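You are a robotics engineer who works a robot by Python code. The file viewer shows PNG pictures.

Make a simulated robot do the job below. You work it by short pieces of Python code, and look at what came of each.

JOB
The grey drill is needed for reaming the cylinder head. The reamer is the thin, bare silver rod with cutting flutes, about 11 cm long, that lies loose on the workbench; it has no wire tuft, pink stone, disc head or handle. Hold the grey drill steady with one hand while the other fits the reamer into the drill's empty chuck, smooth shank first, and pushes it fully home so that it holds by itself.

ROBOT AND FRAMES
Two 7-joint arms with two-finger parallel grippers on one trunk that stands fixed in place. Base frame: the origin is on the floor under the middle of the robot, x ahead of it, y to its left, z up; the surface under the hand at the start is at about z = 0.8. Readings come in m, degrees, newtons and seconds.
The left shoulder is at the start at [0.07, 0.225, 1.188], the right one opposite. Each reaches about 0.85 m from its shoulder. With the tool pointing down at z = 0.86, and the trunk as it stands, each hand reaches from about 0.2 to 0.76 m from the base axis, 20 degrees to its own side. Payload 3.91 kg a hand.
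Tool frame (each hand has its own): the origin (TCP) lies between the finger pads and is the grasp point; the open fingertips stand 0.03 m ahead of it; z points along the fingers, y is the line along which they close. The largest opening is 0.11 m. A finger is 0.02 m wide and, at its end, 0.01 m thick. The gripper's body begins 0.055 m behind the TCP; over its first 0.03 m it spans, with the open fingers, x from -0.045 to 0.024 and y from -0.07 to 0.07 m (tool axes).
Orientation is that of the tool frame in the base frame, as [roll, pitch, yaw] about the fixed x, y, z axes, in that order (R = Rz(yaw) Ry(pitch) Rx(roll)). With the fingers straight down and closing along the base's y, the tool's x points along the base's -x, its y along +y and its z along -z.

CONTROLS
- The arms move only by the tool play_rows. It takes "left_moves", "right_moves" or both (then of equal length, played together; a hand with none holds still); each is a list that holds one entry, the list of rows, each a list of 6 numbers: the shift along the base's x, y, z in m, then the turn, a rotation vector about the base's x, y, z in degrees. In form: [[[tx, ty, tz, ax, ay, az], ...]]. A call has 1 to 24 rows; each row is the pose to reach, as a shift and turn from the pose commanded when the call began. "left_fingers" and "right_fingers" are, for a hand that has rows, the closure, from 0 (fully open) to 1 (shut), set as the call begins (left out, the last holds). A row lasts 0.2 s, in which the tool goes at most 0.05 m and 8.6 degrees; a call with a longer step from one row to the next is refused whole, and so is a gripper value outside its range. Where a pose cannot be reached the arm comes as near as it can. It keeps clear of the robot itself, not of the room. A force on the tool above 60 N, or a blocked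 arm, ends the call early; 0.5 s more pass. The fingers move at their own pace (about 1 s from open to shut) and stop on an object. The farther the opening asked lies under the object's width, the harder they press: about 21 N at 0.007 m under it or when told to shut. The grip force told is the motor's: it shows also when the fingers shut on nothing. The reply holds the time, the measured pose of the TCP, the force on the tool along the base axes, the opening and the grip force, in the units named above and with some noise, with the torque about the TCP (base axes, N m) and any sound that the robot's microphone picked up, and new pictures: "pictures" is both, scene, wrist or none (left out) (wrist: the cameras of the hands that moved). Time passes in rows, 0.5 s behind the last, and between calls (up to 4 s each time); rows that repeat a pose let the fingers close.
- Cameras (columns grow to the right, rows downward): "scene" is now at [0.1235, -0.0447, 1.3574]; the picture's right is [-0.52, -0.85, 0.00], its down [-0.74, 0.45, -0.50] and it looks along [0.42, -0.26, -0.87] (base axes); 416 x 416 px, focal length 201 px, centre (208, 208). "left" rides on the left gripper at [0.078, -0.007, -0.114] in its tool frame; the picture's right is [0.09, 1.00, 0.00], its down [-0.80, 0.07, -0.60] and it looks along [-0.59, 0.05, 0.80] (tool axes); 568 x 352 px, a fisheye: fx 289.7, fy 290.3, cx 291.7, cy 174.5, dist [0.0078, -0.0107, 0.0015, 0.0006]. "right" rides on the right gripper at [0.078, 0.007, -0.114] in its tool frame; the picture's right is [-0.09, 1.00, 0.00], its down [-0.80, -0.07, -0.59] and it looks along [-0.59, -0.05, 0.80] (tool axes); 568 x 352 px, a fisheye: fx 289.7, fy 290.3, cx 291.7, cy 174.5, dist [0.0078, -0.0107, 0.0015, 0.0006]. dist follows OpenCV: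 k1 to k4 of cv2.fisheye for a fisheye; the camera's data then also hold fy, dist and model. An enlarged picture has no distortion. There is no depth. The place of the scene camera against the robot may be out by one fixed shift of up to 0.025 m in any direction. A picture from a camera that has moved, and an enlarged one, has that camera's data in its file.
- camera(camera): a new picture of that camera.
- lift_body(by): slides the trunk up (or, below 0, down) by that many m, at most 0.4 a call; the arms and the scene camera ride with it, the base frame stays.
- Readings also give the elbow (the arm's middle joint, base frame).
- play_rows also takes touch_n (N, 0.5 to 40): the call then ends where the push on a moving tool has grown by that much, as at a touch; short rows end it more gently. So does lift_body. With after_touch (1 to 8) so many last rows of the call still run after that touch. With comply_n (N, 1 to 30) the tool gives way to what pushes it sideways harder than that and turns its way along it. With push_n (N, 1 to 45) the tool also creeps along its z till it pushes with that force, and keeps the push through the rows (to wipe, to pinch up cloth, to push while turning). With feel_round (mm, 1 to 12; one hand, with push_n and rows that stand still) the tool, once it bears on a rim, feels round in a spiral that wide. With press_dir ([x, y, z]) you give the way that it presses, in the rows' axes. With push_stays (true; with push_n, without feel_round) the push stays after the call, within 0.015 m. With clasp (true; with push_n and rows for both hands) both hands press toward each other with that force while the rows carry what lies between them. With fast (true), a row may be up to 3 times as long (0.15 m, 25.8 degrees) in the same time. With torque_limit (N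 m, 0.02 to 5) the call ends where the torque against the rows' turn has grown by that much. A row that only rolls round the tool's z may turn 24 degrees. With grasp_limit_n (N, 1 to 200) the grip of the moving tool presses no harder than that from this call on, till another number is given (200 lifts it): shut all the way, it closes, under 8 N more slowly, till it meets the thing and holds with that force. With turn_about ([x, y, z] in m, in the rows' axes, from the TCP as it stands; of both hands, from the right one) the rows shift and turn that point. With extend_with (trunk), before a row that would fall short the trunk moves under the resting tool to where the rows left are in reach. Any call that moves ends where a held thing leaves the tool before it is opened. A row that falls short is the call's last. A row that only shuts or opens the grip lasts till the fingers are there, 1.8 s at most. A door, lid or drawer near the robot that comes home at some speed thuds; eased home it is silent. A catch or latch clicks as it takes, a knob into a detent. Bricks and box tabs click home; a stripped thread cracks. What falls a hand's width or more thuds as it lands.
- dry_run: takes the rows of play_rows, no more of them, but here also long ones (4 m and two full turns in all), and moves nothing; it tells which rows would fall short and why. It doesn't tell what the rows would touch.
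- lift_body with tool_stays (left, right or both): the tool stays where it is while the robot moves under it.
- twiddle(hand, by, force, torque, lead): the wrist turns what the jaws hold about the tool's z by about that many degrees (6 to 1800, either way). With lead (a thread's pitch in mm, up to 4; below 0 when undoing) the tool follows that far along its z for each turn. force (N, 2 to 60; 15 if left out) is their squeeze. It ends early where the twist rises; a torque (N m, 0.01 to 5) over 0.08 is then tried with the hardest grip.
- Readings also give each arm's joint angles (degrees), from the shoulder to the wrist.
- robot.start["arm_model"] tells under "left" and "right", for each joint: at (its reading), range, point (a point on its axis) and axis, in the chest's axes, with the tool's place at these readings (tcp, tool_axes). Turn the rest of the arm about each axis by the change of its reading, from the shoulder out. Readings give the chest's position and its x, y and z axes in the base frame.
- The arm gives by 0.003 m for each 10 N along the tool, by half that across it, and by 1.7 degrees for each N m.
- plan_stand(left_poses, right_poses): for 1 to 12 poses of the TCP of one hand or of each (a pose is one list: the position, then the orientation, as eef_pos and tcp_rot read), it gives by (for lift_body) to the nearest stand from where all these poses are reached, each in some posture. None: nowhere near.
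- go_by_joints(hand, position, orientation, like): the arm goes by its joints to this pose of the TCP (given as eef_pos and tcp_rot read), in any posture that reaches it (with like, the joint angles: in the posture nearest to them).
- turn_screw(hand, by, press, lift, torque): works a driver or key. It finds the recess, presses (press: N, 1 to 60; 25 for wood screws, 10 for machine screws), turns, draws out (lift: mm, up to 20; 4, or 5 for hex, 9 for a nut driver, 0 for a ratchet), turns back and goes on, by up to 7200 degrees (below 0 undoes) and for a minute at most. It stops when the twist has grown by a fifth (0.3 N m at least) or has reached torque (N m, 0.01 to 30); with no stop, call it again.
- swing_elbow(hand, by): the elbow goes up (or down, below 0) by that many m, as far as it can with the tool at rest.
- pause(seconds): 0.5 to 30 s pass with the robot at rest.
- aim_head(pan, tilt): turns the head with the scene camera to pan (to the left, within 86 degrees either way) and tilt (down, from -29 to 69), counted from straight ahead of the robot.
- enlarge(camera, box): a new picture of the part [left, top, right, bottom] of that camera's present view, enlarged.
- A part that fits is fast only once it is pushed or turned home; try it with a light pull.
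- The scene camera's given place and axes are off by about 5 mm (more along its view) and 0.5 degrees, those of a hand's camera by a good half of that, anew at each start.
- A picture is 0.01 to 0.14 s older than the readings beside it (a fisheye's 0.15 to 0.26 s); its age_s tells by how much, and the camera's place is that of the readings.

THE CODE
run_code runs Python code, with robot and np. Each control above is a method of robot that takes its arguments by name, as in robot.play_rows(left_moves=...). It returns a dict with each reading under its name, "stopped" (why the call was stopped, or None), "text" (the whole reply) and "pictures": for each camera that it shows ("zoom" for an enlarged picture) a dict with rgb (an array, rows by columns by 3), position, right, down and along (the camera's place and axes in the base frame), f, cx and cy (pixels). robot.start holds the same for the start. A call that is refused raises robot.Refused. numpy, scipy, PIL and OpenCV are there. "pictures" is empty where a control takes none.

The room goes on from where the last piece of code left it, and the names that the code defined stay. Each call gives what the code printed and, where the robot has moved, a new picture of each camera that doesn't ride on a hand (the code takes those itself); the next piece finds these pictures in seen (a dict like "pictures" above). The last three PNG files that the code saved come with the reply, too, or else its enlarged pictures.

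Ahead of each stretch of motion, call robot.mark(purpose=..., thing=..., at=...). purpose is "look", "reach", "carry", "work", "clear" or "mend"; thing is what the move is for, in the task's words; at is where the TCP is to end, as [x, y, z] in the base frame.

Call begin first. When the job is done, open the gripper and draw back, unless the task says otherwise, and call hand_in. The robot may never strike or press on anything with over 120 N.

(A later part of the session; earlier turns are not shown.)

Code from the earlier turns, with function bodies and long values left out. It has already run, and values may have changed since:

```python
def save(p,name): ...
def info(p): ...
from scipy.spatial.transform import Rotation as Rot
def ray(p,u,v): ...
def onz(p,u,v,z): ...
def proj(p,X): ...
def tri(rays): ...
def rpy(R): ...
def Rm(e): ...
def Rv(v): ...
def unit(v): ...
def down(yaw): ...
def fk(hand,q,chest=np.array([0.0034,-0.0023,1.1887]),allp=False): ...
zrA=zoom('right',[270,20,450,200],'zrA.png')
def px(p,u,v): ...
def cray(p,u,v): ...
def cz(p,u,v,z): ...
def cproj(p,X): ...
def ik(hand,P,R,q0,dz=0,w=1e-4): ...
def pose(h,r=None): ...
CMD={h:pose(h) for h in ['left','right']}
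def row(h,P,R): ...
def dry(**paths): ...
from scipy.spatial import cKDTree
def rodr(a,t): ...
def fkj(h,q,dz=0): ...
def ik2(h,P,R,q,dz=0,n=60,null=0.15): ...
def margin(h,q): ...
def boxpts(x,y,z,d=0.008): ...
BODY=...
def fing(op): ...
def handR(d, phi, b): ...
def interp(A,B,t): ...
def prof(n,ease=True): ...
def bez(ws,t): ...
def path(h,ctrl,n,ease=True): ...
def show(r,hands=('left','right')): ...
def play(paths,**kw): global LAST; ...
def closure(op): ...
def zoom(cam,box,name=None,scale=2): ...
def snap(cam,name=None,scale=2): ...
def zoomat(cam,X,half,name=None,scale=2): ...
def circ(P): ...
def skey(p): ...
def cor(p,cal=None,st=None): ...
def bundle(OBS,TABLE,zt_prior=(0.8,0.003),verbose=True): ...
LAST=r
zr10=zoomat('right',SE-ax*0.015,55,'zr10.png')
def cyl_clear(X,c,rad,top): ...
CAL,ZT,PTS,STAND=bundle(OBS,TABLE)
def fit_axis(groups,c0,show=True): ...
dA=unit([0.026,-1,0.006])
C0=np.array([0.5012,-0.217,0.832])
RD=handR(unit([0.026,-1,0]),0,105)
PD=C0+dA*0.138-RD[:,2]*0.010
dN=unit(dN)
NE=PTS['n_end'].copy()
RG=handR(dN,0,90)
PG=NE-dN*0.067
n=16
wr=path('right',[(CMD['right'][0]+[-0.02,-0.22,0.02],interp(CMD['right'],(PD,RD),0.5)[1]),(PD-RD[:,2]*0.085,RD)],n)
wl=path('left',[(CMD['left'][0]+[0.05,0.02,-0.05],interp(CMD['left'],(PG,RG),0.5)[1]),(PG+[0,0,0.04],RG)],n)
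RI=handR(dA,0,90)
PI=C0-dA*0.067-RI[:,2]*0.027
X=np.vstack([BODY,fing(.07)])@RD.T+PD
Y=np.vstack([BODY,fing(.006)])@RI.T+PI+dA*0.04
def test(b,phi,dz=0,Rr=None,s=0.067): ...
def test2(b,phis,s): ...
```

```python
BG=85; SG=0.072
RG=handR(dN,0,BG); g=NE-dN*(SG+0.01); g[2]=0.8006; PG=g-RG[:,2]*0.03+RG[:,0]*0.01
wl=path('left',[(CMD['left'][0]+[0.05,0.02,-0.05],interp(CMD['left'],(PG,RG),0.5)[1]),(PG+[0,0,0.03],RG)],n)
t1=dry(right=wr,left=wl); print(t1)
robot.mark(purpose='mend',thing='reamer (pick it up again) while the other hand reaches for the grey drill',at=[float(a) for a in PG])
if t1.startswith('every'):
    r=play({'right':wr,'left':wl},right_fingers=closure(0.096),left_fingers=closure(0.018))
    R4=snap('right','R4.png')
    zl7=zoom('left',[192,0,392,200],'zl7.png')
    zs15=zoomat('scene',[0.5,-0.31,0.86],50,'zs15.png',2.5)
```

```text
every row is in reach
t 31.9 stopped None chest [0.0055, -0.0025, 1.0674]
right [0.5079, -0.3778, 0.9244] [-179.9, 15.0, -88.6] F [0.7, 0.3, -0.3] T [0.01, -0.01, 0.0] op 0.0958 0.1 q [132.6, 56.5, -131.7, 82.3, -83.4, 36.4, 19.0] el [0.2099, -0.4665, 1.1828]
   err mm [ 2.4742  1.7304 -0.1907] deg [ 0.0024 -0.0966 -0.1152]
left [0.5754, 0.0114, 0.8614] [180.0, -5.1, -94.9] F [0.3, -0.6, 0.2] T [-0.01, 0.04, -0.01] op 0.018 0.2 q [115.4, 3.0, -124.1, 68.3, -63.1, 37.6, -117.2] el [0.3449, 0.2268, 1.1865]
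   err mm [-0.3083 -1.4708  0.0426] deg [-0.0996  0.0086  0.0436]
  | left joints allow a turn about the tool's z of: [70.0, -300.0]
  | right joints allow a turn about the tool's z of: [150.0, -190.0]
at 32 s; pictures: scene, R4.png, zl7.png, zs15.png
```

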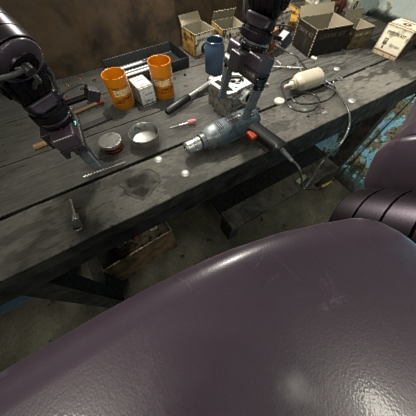

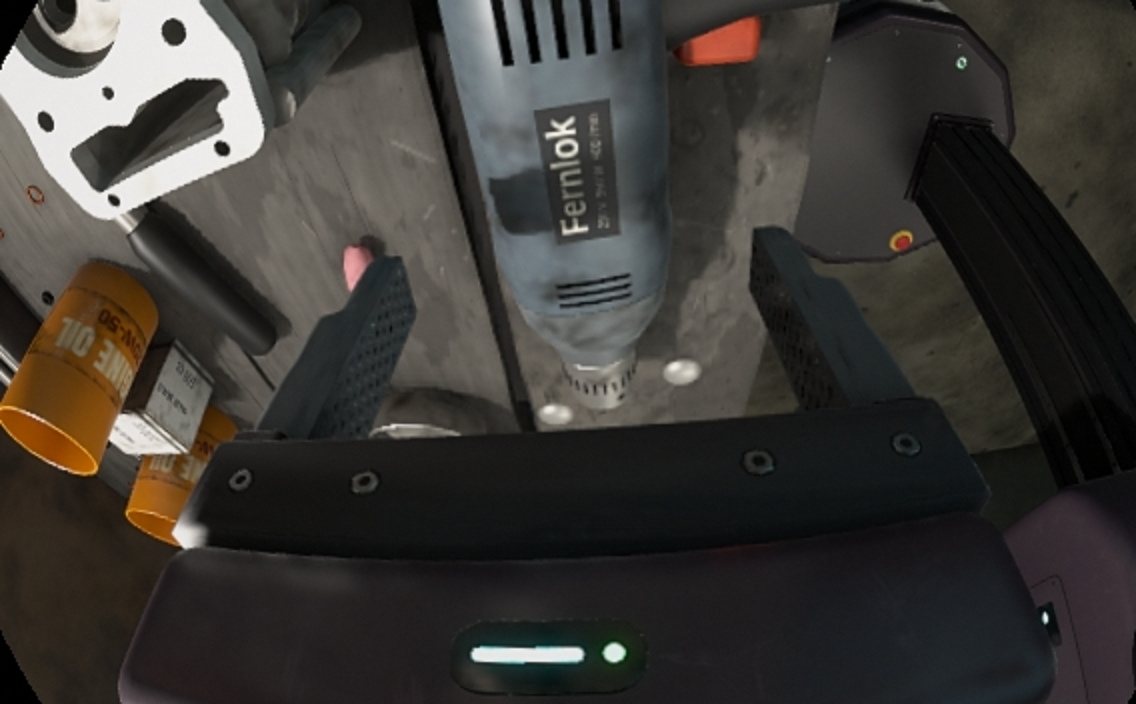

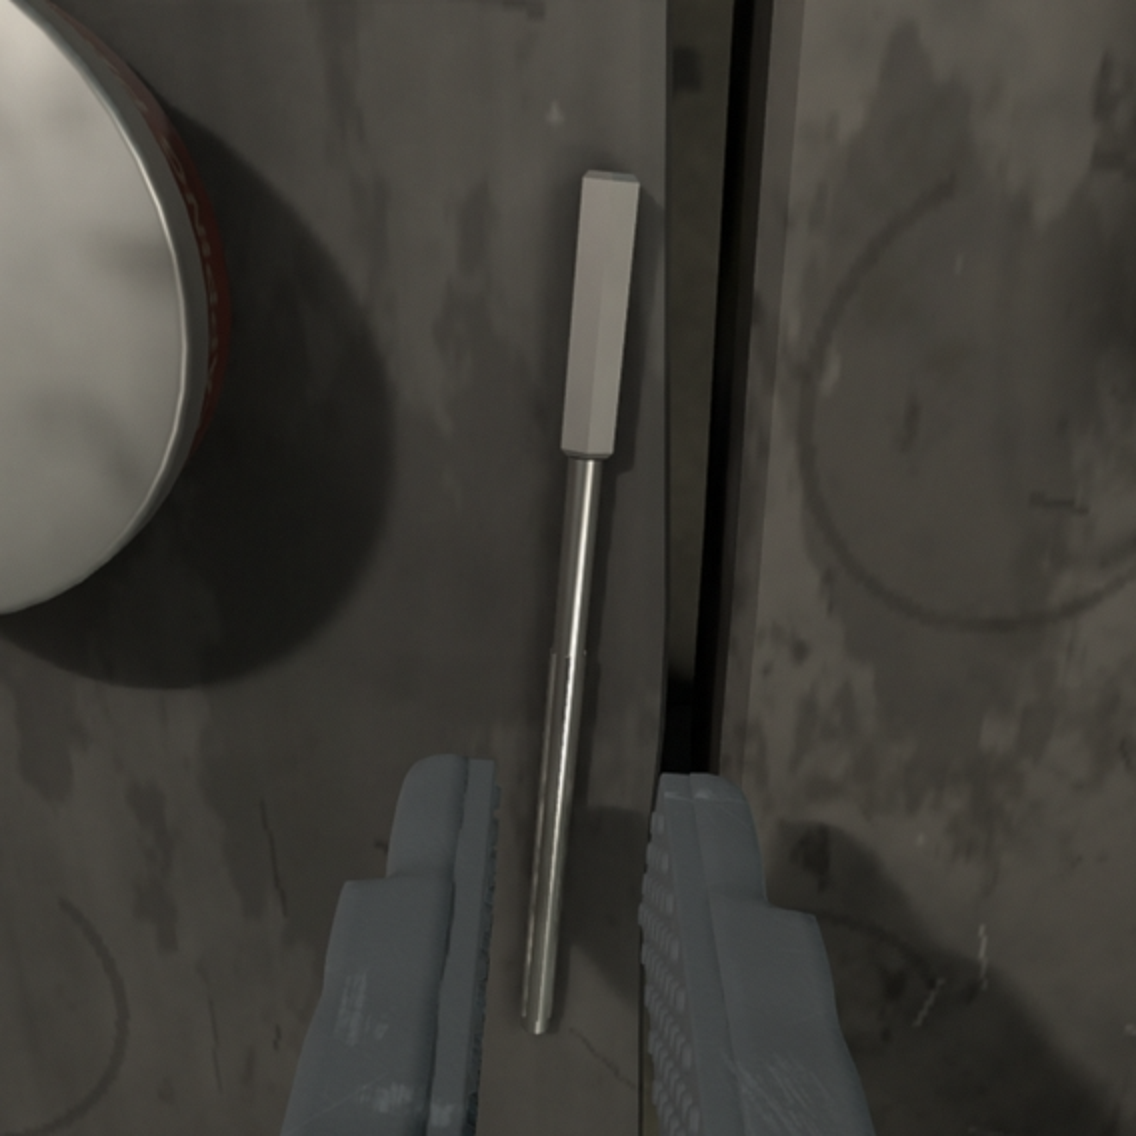

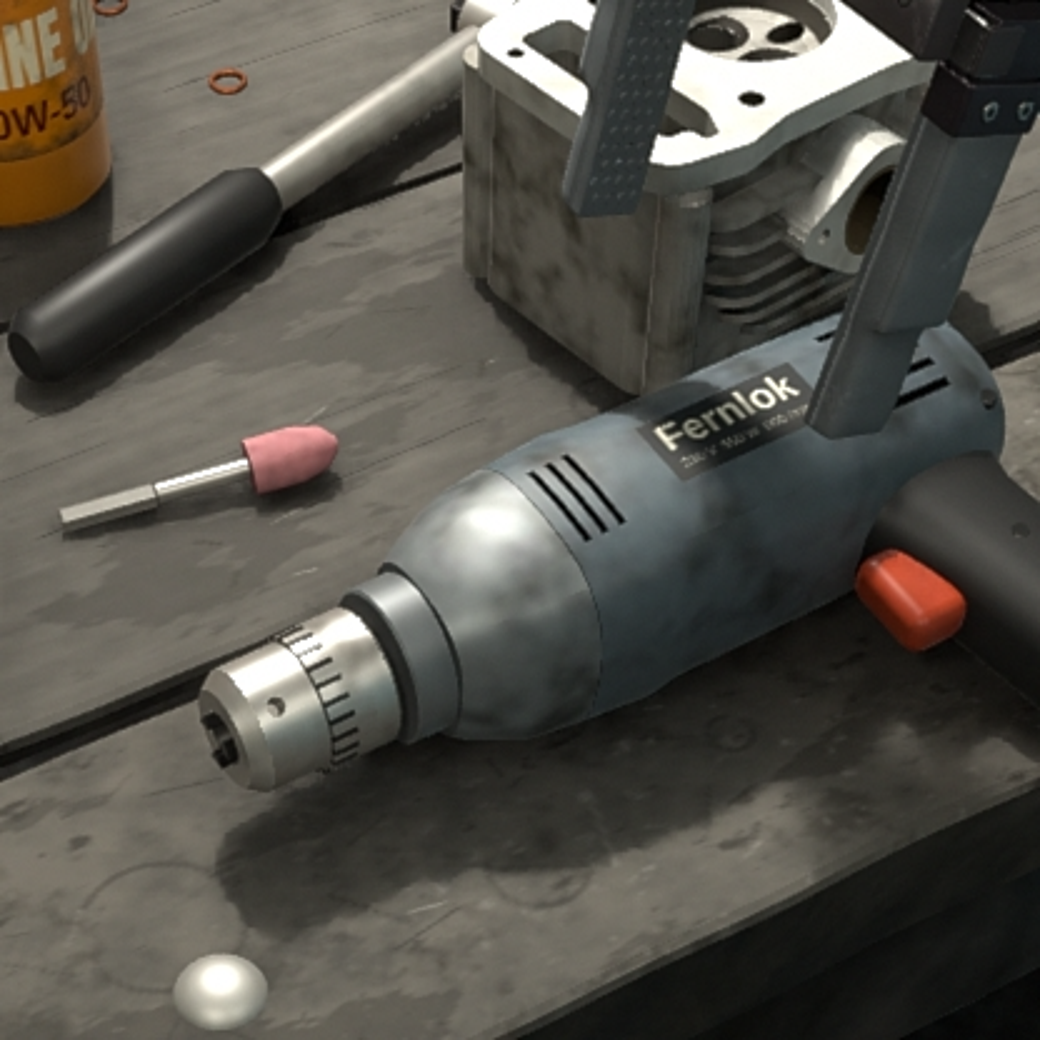

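```python
NOM={'left':(np.array([0.078,-0.007,-0.114]),np.array([0.0872,0.9962,0]),unit([-0.593,0.0519,0.8035])),
     'right':(np.array([0.078,0.007,-0.114]),np.array([-0.0872,0.9962,0]),unit([-0.593,-0.0519,0.8035]))}
TFIX={'left':np.zeros(3),'right':np.zeros(3)}
def tcam(p):
    o,rt,al=NOM[p['cam']]; q=cor(dict(p,position=o,right=rt,down=np.cross(al,rt),along=al),st={}); q['position']=q['position']+TFIX[p['cam']]; return q
def tray(p,u,v): return ray(tcam(p),*px(p,u,v))
def tproj(p,X): return proj(tcam(p),X)*p.get('s',1)-0.5
for h,p,uv in [('left',zl7,(577.5,767)),('right',zr10,(571,410))]:
    o,d=tray(p,*uv); X=np.array([0.0095,0,0.0295]); e=(X-o)-d*((X-o)@d); print(h,e); TFIX[h]=e*np.array([0.5,1,0.5])
def tplane(p,u,v,z,r=None):
    P,R=pose(p['cam'],r); o,d=tray(p,u,v); o=P+R@o; d=R@d; return o+d*(z-o[2])/d[2]
P,R=pose('left')
a=[tplane(zl7,*uv,0.8038) for uv in [(611,173),(586,458),(568,653),(534,1034)]]
for x_ in a: print(x_,R.T@(x_-P))
print(unit(a[0]-a[3]),dN,np.linalg.norm(a[0]-a[3]))
zr12=zoom('right',[190,0,400,210],'zr12.png')
P,R=pose('right')
for l,r_ in [((455,80),(666,70)),((480,180),(666,170)),((508,275),(668,262)),((572,392),(632,388))]:
    o,d1=tray(R4,*l); o,d2=tray(R4,*r_); d=R@unit(d1+d2); o=P+R@o; X=o+d*(0.833-o[2])/d[2]; print(X,R.T@(X-P))
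```

```text
left [0.0014 0.0012 0.0006]
right [-0.0001 -0.0004 -0.0001]
[ 0.5702 -0.0585  0.8038] [ 0.0647 -0.0008  0.0636]
[ 0.5729 -0.0286  0.8038] [ 0.0347 -0.0009  0.0609]
[ 0.5752 -0.0043  0.8038] [ 0.0105 -0.0012  0.0588]
[0.5808 0.0553 0.8038] [-0.0491 -0.0016  0.0534]
[-0.0926 -0.9957  0.    ] [-0.0862 -0.9963  0.    ] 0.11429980159321682
[ 0.5102 -0.4005  0.833 ] [ 0.0457 -0.0016  0.0824]
[ 0.5091 -0.3592  0.833 ] [ 0.0058 -0.0015  0.0931]
[ 0.5063 -0.3106  0.833 ] [-0.0412  0.0002  0.1057]
[ 0.5036 -0.219   0.833 ] [-0.1298  0.0006  0.1294]
at 32 s; pictures: zr12.png
```

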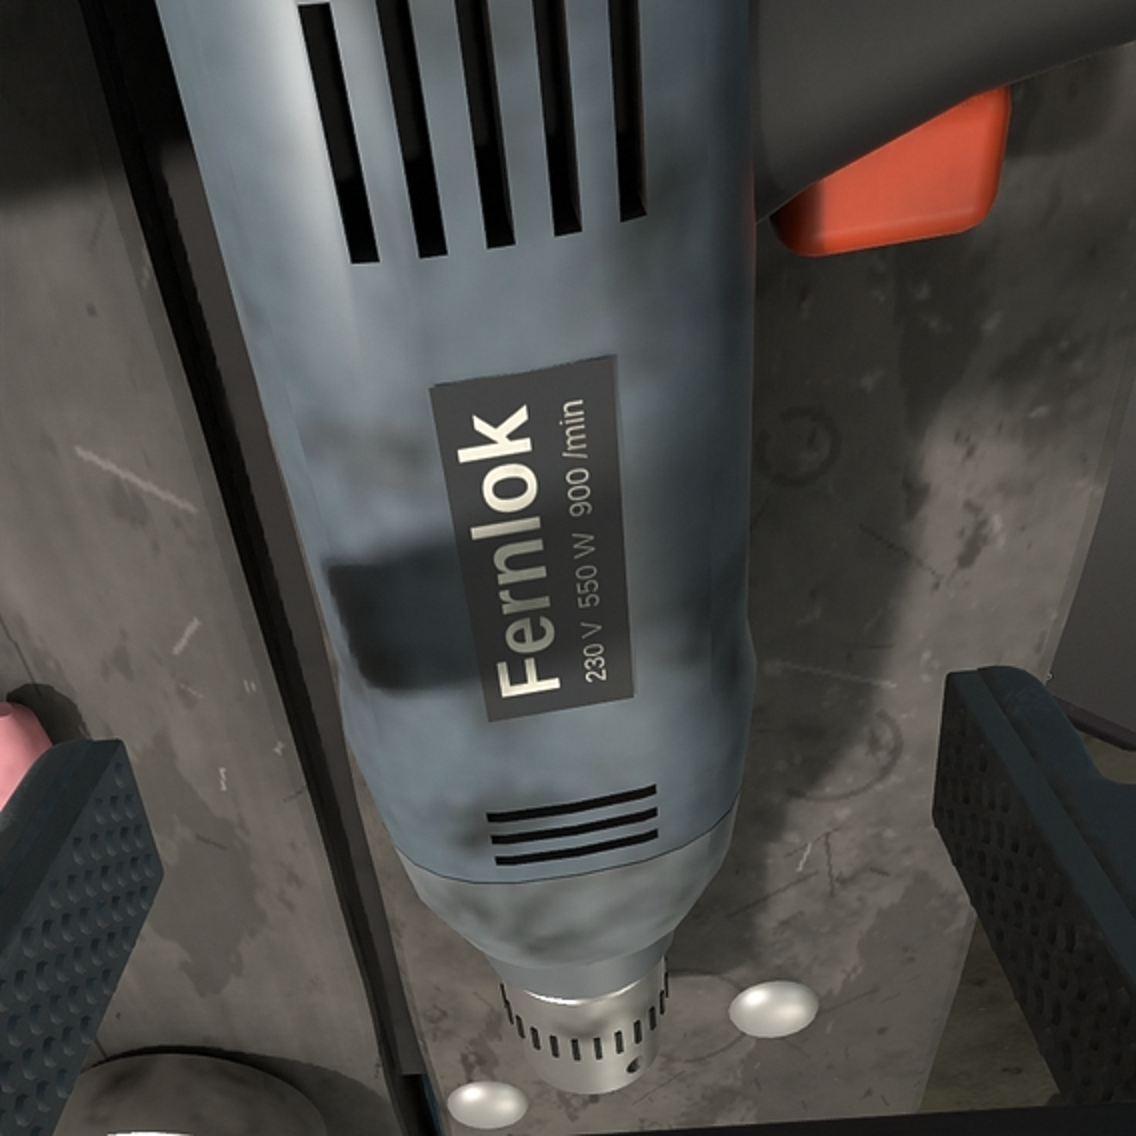

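```python
PD2=PD+RD[:,1]*(-0.0013)+dA*0.003
RG=Rv([0,0,-0.35])@RG
PG2=CMD['left'][0]+RG[:,1]*(-0.0012)-dN*0.003-[0,0,0.023]
robot.mark(purpose='reach',thing='grey drill (hold it steady)',at=[float(a) for a in PD2])
r=play({'right':path('right',[(PD2,RD)],7),'left':path('left',[(PG2,RG)],7)},left_fingers=closure(0.014))
R5=snap('right','R5.png')
zl8=zoom('left',[217,0,367,150],'zl8.png')
zs16=zoomat('scene',[0.5,-0.31,0.86],50,'zs16.png',2.5)
```

```text
t 34.5 stopped None chest [0.0054, -0.0025, 1.0674]
right [0.5077, -0.3593, 0.8423] [180.0, 15.0, -88.6] F [0.1, -0.1, -0.1] T [0.04, -0.02, -0.04] op 0.0958 0.0 q [122.1, 59.2, -129.5, 87.5, -72.7, 29.7, 25.5] el [0.2155, -0.4748, 1.1466]
   err mm [ 1.4685  1.2034 -0.205 ] deg [-0.      0.     -0.0894]
left [0.5772, 0.0126, 0.8379] [179.9, -5.0, -95.3] F [-0.8, 0.0, -0.8] T [0.0, -0.02, 0.0] op 0.0138 0.2 q [113.0, 3.0, -124.9, 68.0, -61.4, 35.9, -117.5] el [0.3501, 0.2238, 1.1746]
   err mm [ 0.0382 -3.1489 -0.4574] deg [ 0.0092  0.0992 -0.0151]
  | left joints allow a turn about the tool's z of: [70.0, -300.0]
  | right joints allow a turn about the tool's z of: [150.0, -200.0]
at 35 s; pictures: scene, R5.png, zl8.png, zs16.png
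```

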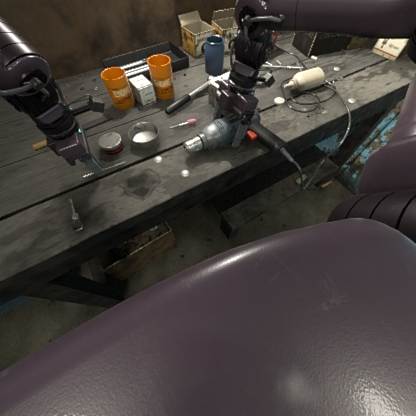

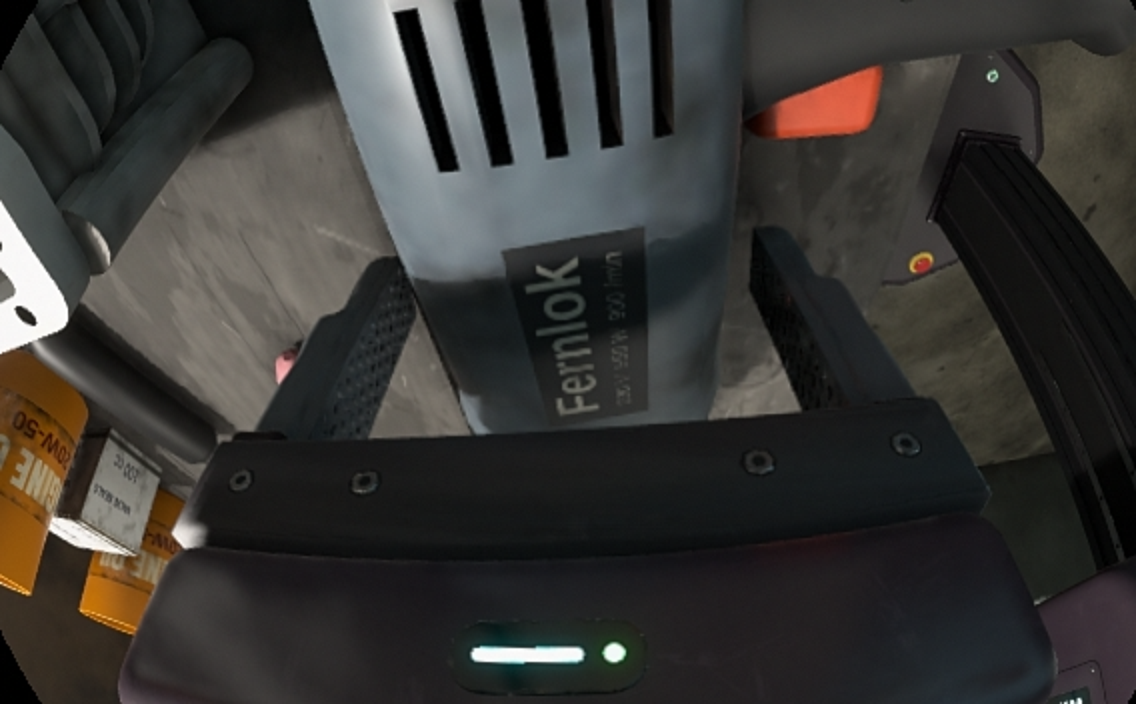

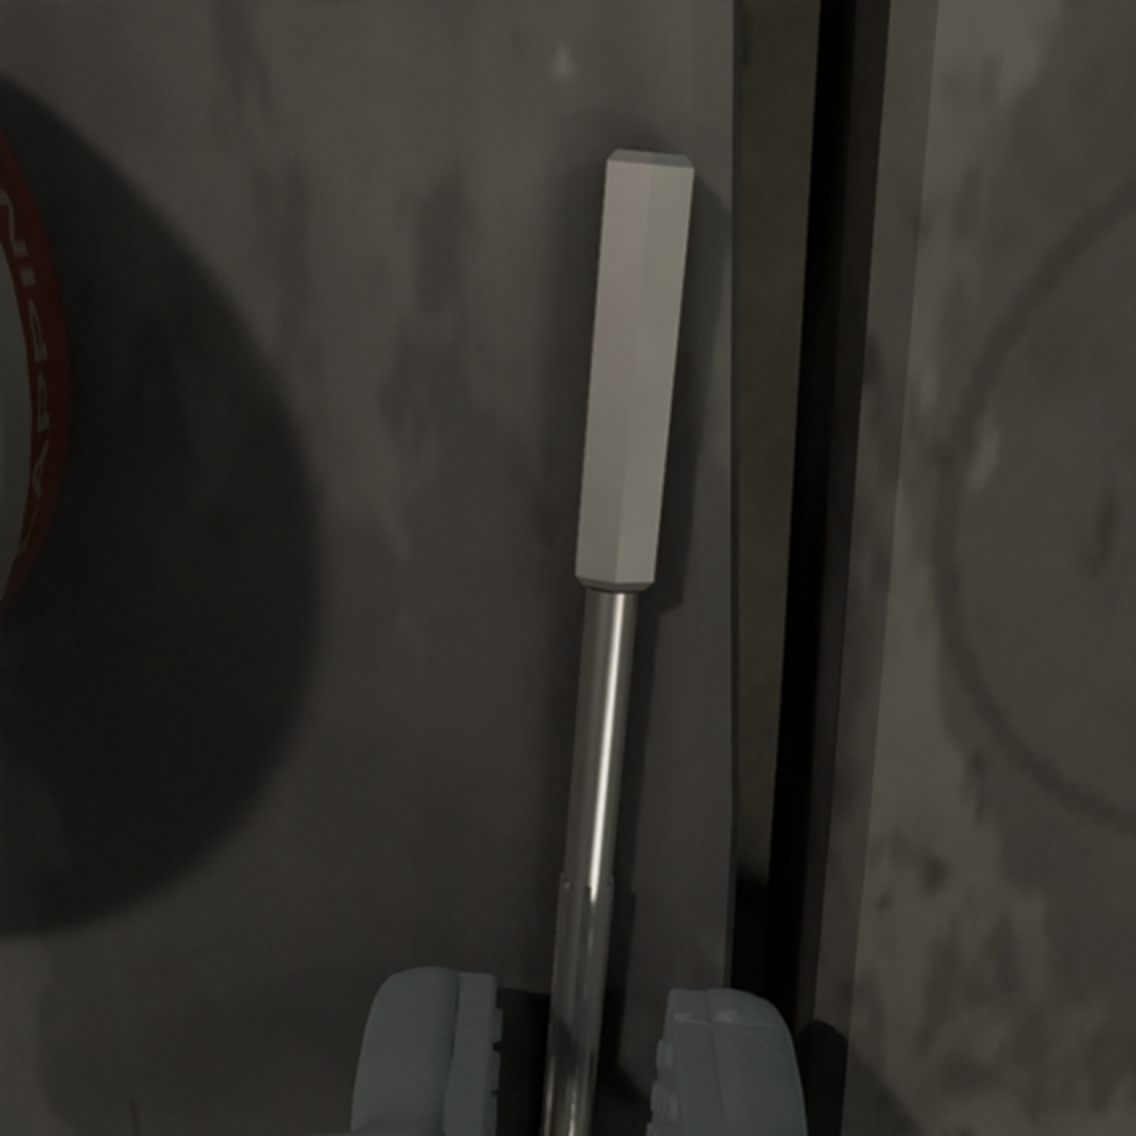

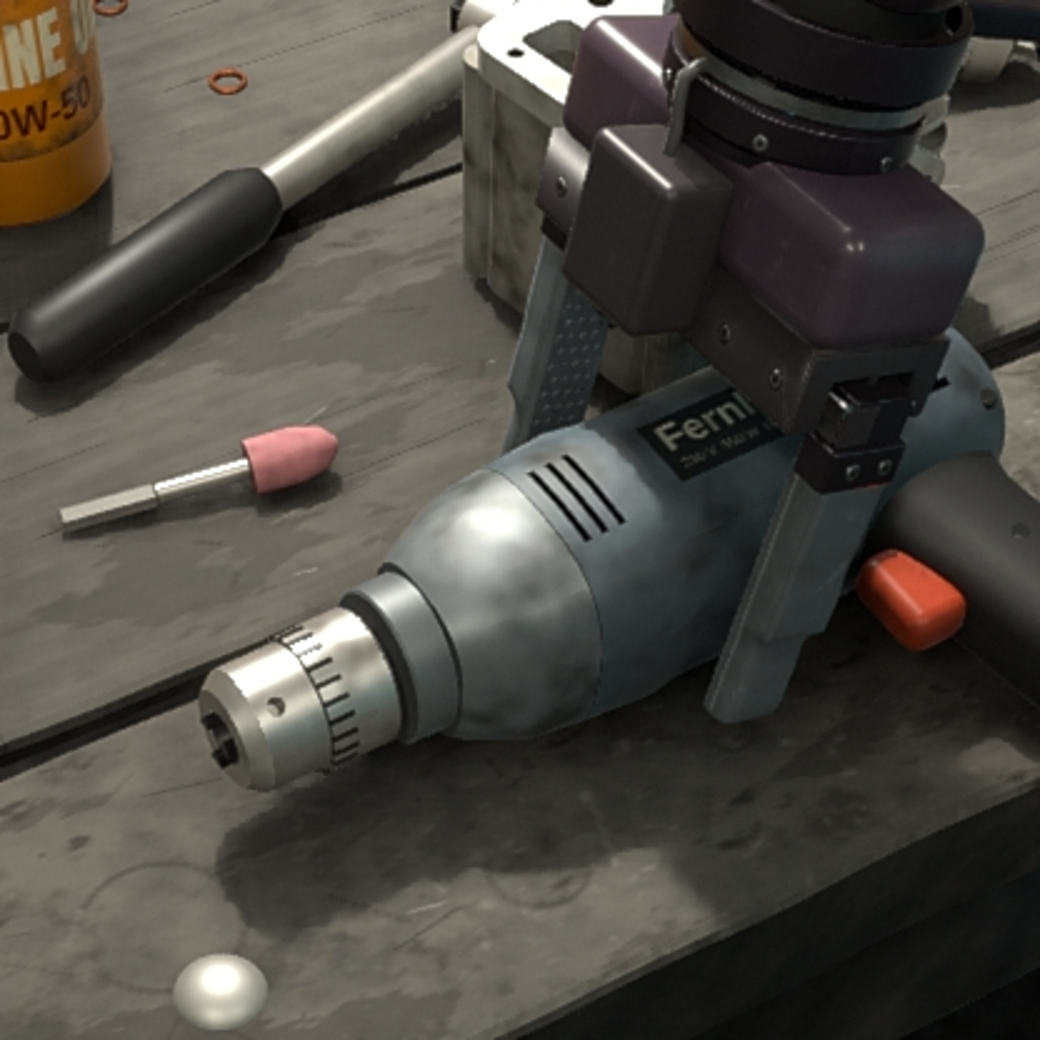

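```python
P,R=pose('right'); ys=[]
for l,r_ in [((385,220),(737,190)),((420,310),(724,285)),((450,380),(715,360))]:
    o,d1=tray(R5,*l); o,d2=tray(R5,*r_); d=R@unit(d1+d2); o=P+R@o; X=o+d*(0.833-o[2])/d[2]; print(X,R.T@(X-P)); ys.append((R.T@(X-P))[1])
P,R=pose('left')
for uv in [(651,152),(614,591),(586,882),(568,1130)]:
    x_=tplane(zl8,*uv,0.8038); print(x_,R.T@(x_-P))
dy=float(np.clip(np.mean(ys),-0.002,0.002))
r=play({'right':[(PD2+RD[:,1]*dy,RD)]*4},right_fingers=1.0)
zs17=zoomat('scene',[0.5,-0.31,0.86],50,'zs17.png',2.5)
zs18=zoomat('scene',C0+[0,0.005,0],17,'zs18.png',2.5)
```

```text
[ 0.5086 -0.39    0.833 ] [ 0.0321 -0.0002  0.001 ]
[ 0.5084 -0.3613  0.833 ] [ 0.0043 -0.0007  0.0085]
[ 0.5077 -0.3311  0.833 ] [-0.0248 -0.0007  0.0163]
[ 0.5705 -0.0596  0.8038] [ 0.0693 -0.0001  0.0403]
[ 0.5731 -0.0297  0.8038] [0.0393 0.0001 0.0377]
[ 0.5756 -0.0056  0.8038] [ 0.0152 -0.0001  0.0356]
[0.5774 0.0184 0.8038] [-0.0088  0.0002  0.0335]
t 36.1 stopped None chest [0.005, -0.0018, 1.0677]
right [0.5083, -0.3588, 0.8428] [179.8, 15.0, -88.7] F [-0.6, -1.8, 0.3] T [-0.04, 0.52, 0.1] op 0.0707 20.6 q [121.9, 58.9, -129.5, 87.0, -72.8, 30.0, 25.3] el [0.2167, -0.4761, 1.1467]
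   err mm [1.5494 1.6899 0.295 ] deg [-0.0047  0.1931 -0.1376]
  | right joints allow a turn about the tool's z of: [150.0, -200.0]
at 36 s; pictures: scene, zs17.png, zs18.png
```

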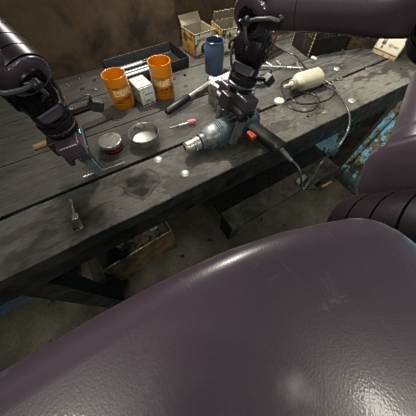

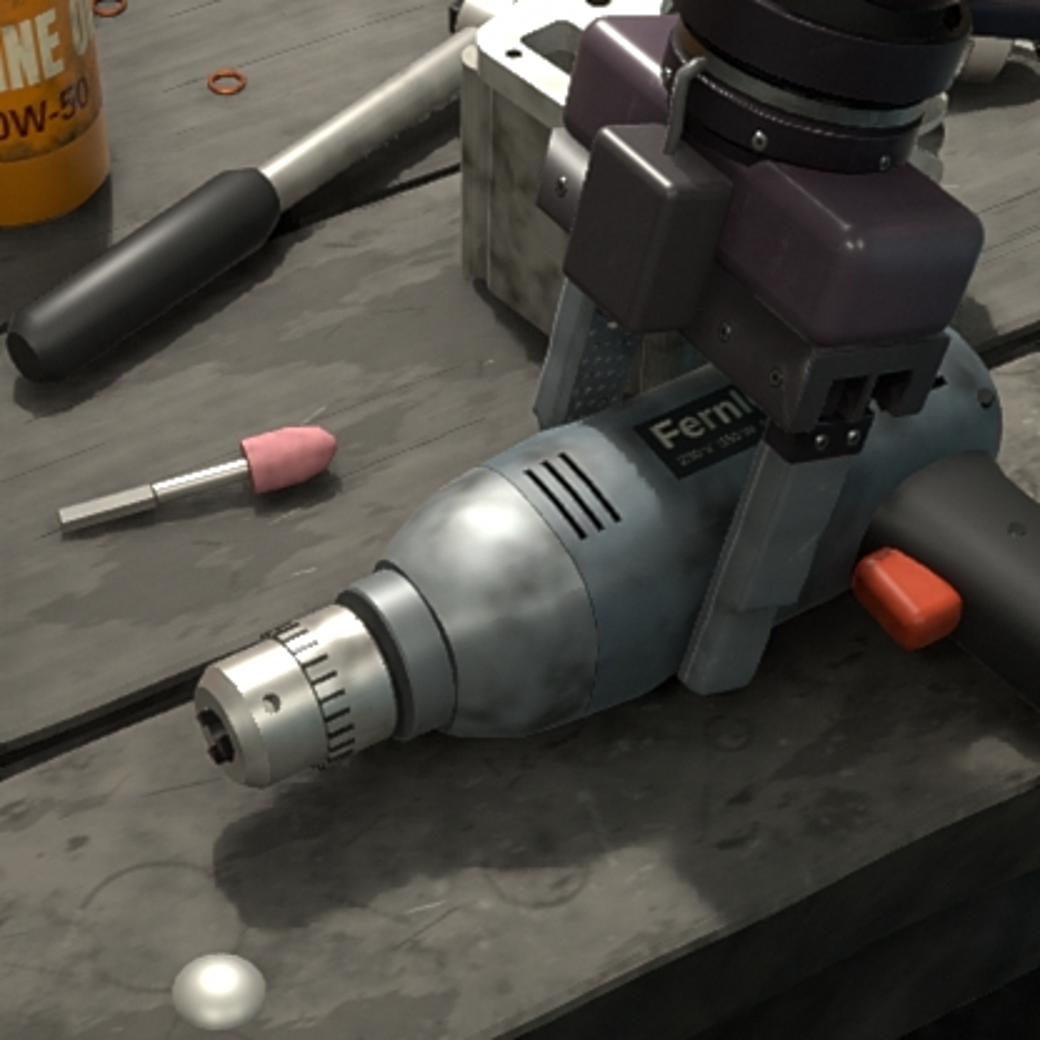

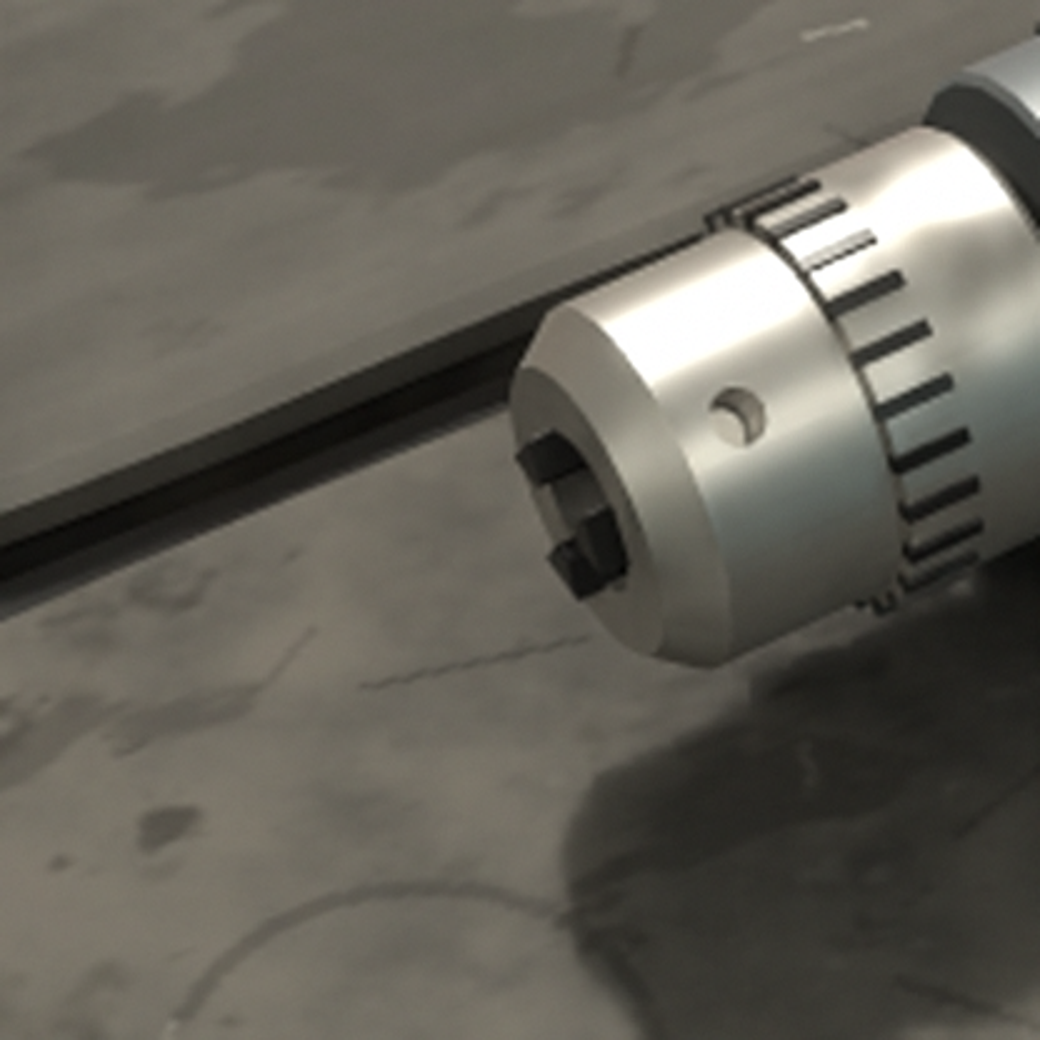

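```python
P0=CMD['left'][0]
robot.mark(purpose='mend',thing='reamer (pick it up again)',at=[float(a) for a in P0-[0,0,0.007]])
ws=[(P0-[0,0,d],RG) for d in [0.002,0.004,0.005,0.006,0.007,0.008,0.009,0.010,0.011]]
r=play({'left':ws},touch_n=2.5)
zl9=zoom('left',[217,20,367,170],'zl9.png')
zs19=zoomat('scene',[0.575,0.0,0.81],26,'zs19.png',2.5)
```

```text
t 38.4 stopped stopped in row 9 (left hand): the force on the tool changed by as much as was asked; the commanded pose now lies on the row's line, as far along as the tool got chest [0.005, -0.0018, 1.0677]
left [0.577, 0.0132, 0.8306] [179.9, -5.0, -95.3] F [0.3, -0.3, 1.5] T [0.02, -0.04, -0.01] op 0.0139 0.9 q [112.1, 2.9, -125.3, 67.6, -60.9, 35.4, -117.6] el [0.3527, 0.2249, 1.1718]
   err mm [0. 0. 0.] deg [0. 0. 0.]
  | left joints allow a turn about the tool's z of: [70.0, -300.0]
  | stopped in row 9 (left hand): the force on the tool changed by as much as was asked; the commanded pose now lies on the row's line, as far along as the tool got
at 38 s; pictures: scene, zl9.png, zs19.png
```

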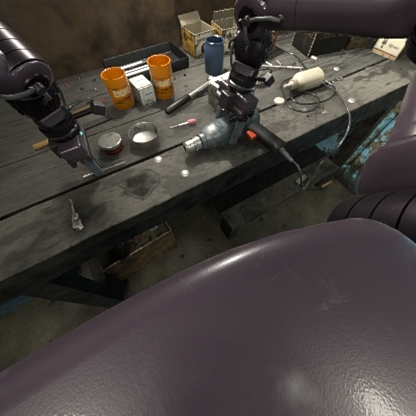

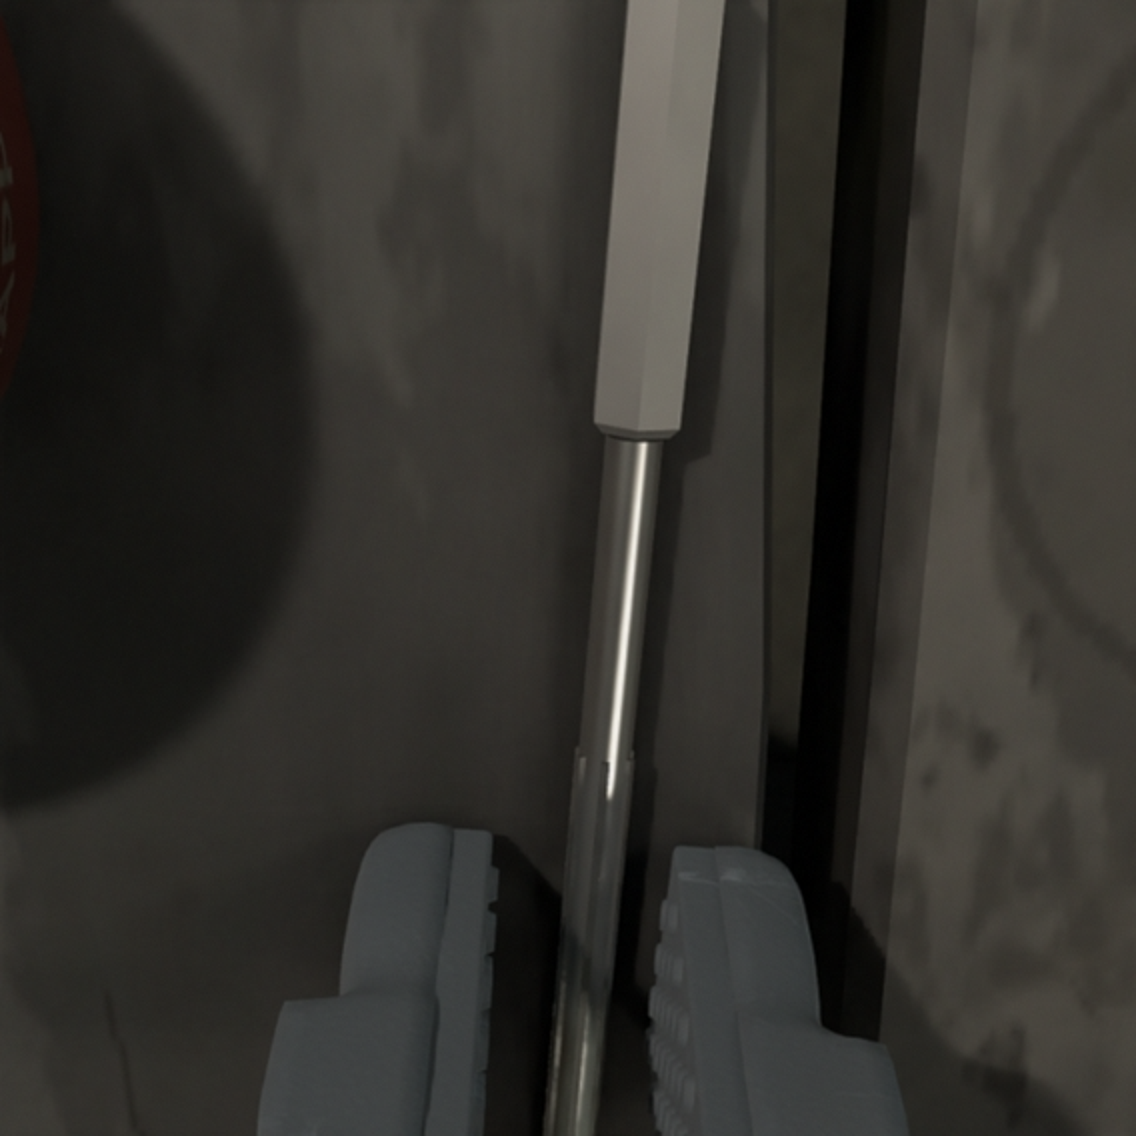

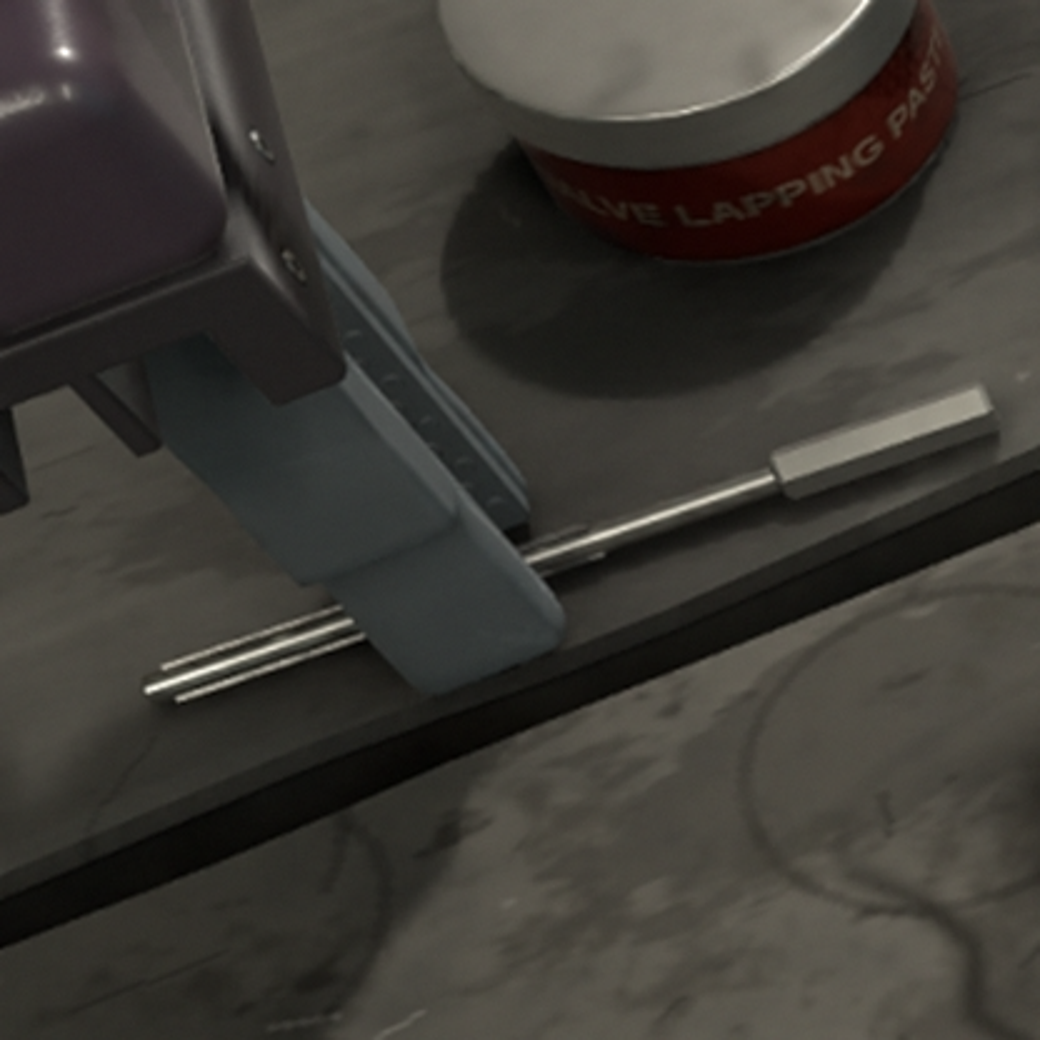

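```python
r=play({'left':[CMD['left']]},left_fingers=1.0)
rGL=r
zl10=zoom('left',[217,0,367,150],'zl10.png')
zs20=zoomat('scene',[0.575,0.0,0.81],26,'zs20.png',2.5)
```

```text
t 39.2 stopped None chest [0.0049, -0.0018, 1.0677]
left [0.5768, 0.0133, 0.8307] [179.8, -4.9, -95.4] F [-0.3, 0.8, 1.5] T [-0.11, 0.04, -0.02] op 0.0039 20.6 q [112.2, 2.9, -125.3, 67.6, -60.9, 35.5, -117.6] el [0.3527, 0.2249, 1.1718]
   err mm [-0.2  0.1  0.1] deg [ 0.1089  0.0899 -0.1086]
  | left joints allow a turn about the tool's z of: [70.0, -300.0]
at 39 s; pictures: scene, zl10.png, zs20.png
```

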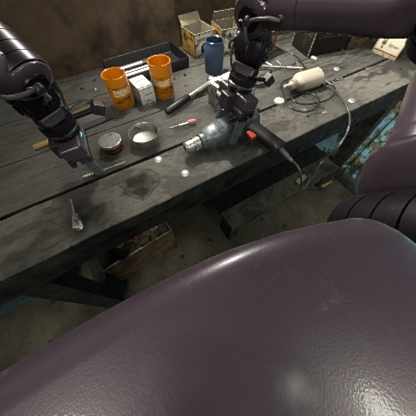

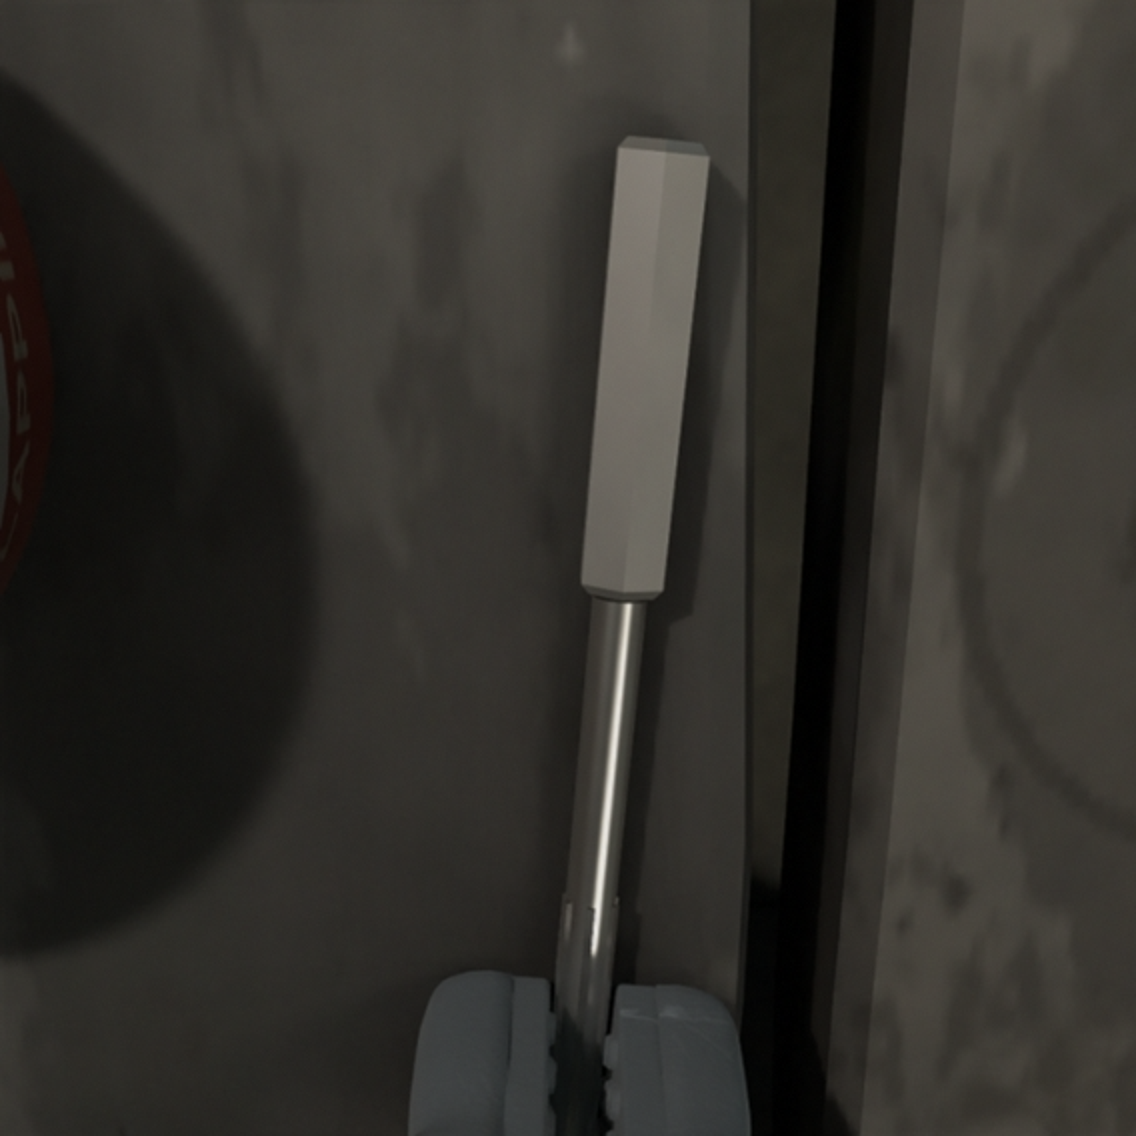

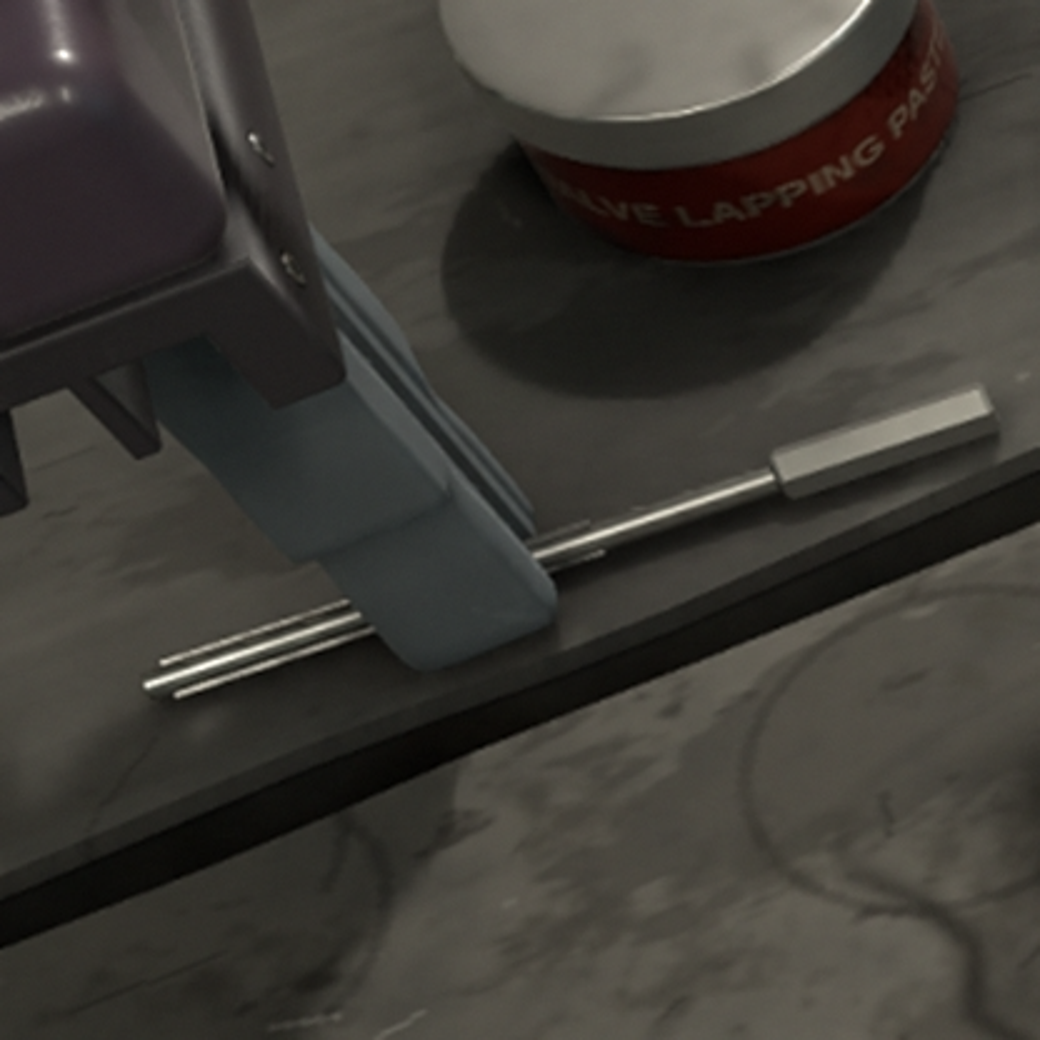

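```python
P,R=pose('left')
e_=R.T@(tplane(zl10,665,139,0.8038)-P); s_=R.T@(tplane(zl10,620,601,0.8038)-P); f_=R.T@(tplane(zl10,592,899,0.8038)-P)
print(e_,s_,f_)
endL=e_; dirL=unit(e_-f_); print(dirL)
C1=C0+[0.0005,0.0003,0.0002]
def toolfor(end,d,phi):
    Rn=handR(d,phi,BG); a=Rn@dirL; Rn=Rot.from_rotvec(np.cross(a,d)).as_matrix()@Rn
    return end-Rn@endL,Rn
T=toolfor(C1-dA*0.009,dA,-5); T=(T[0]+[0,0.0,0.0],T[1])
P0,R0_=CMD['left']
ws=path('left',[(P0+[0,0,0.04],R0_),(P0+[-0.08,0,0.03],T[1]),(T[0]-dA*0.04,T[1]),T],14)
for w in ws: print(w[0]+w[1]@endL,end=' ')
t1=dry(left=ws+[toolfor(C1+dA*d,dA,ph) for d,ph in [(0,-5),(0.01,-5),(0.02,-14),(0.03,-20),(0.04,-20)]]); print(t1)
robot.mark(purpose='carry',thing='reamer',at=[float(a) for a in T[0]])
if t1.startswith('every'):
    r=play({'left':ws})
    zl11=zoom('left',[217,0,367,150],'zl11.png')
    zs21=zoomat('scene',C0+[0,0.008,0],17,'zs21.png',2.5)
    zs22=zoomat('scene',C0+[0,0.04,0],36,'zs22.png',2.5)
```

```text
[0.0706 0.0005 0.0331] [0.0406 0.0003 0.0305] [0.0168 0.0002 0.0284]
[0.9963 0.0053 0.0854]
[ 0.5692 -0.0597  0.8092] [ 0.5659 -0.0602  0.8174] [ 0.5591 -0.0621  0.8244] [ 0.5503 -0.0663  0.829 ] [ 0.5407 -0.0733  0.8319] [ 0.5312 -0.0833  0.8334] [ 0.5224 -0.0962  0.8339] [ 0.5149 -0.112   0.8339] [ 0.509  -0.1299  0.8335] [ 0.5049 -0.1493  0.833 ] [ 0.5024 -0.1689  0.8325] [ 0.5014 -0.1876  0.8322] [ 0.5013 -0.2015  0.8321] [ 0.5015 -0.2077  0.8321] every row is in reach
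t 42.7 stopped None chest [0.0047, -0.0036, 1.0682]
left [0.4969, -0.1333, 0.8589] [-175.1, -5.3, -88.6] F [0.6, -0.2, -0.4] T [0.01, 0.02, 0.02] op 0.0039 21.3 q [114.1, -11.0, -112.5, 70.9, -65.0, 26.4, -92.9] el [0.3374, 0.1491, 1.1824]
   err mm [-0.3923  1.1226  0.3887] deg [-0.0506  0.1177  0.0282]
  | left joints allow a turn about the tool's z of: [90.0, -270.0]
at 43 s; pictures: scene, zl11.png, zs21.png, zs22.png
```

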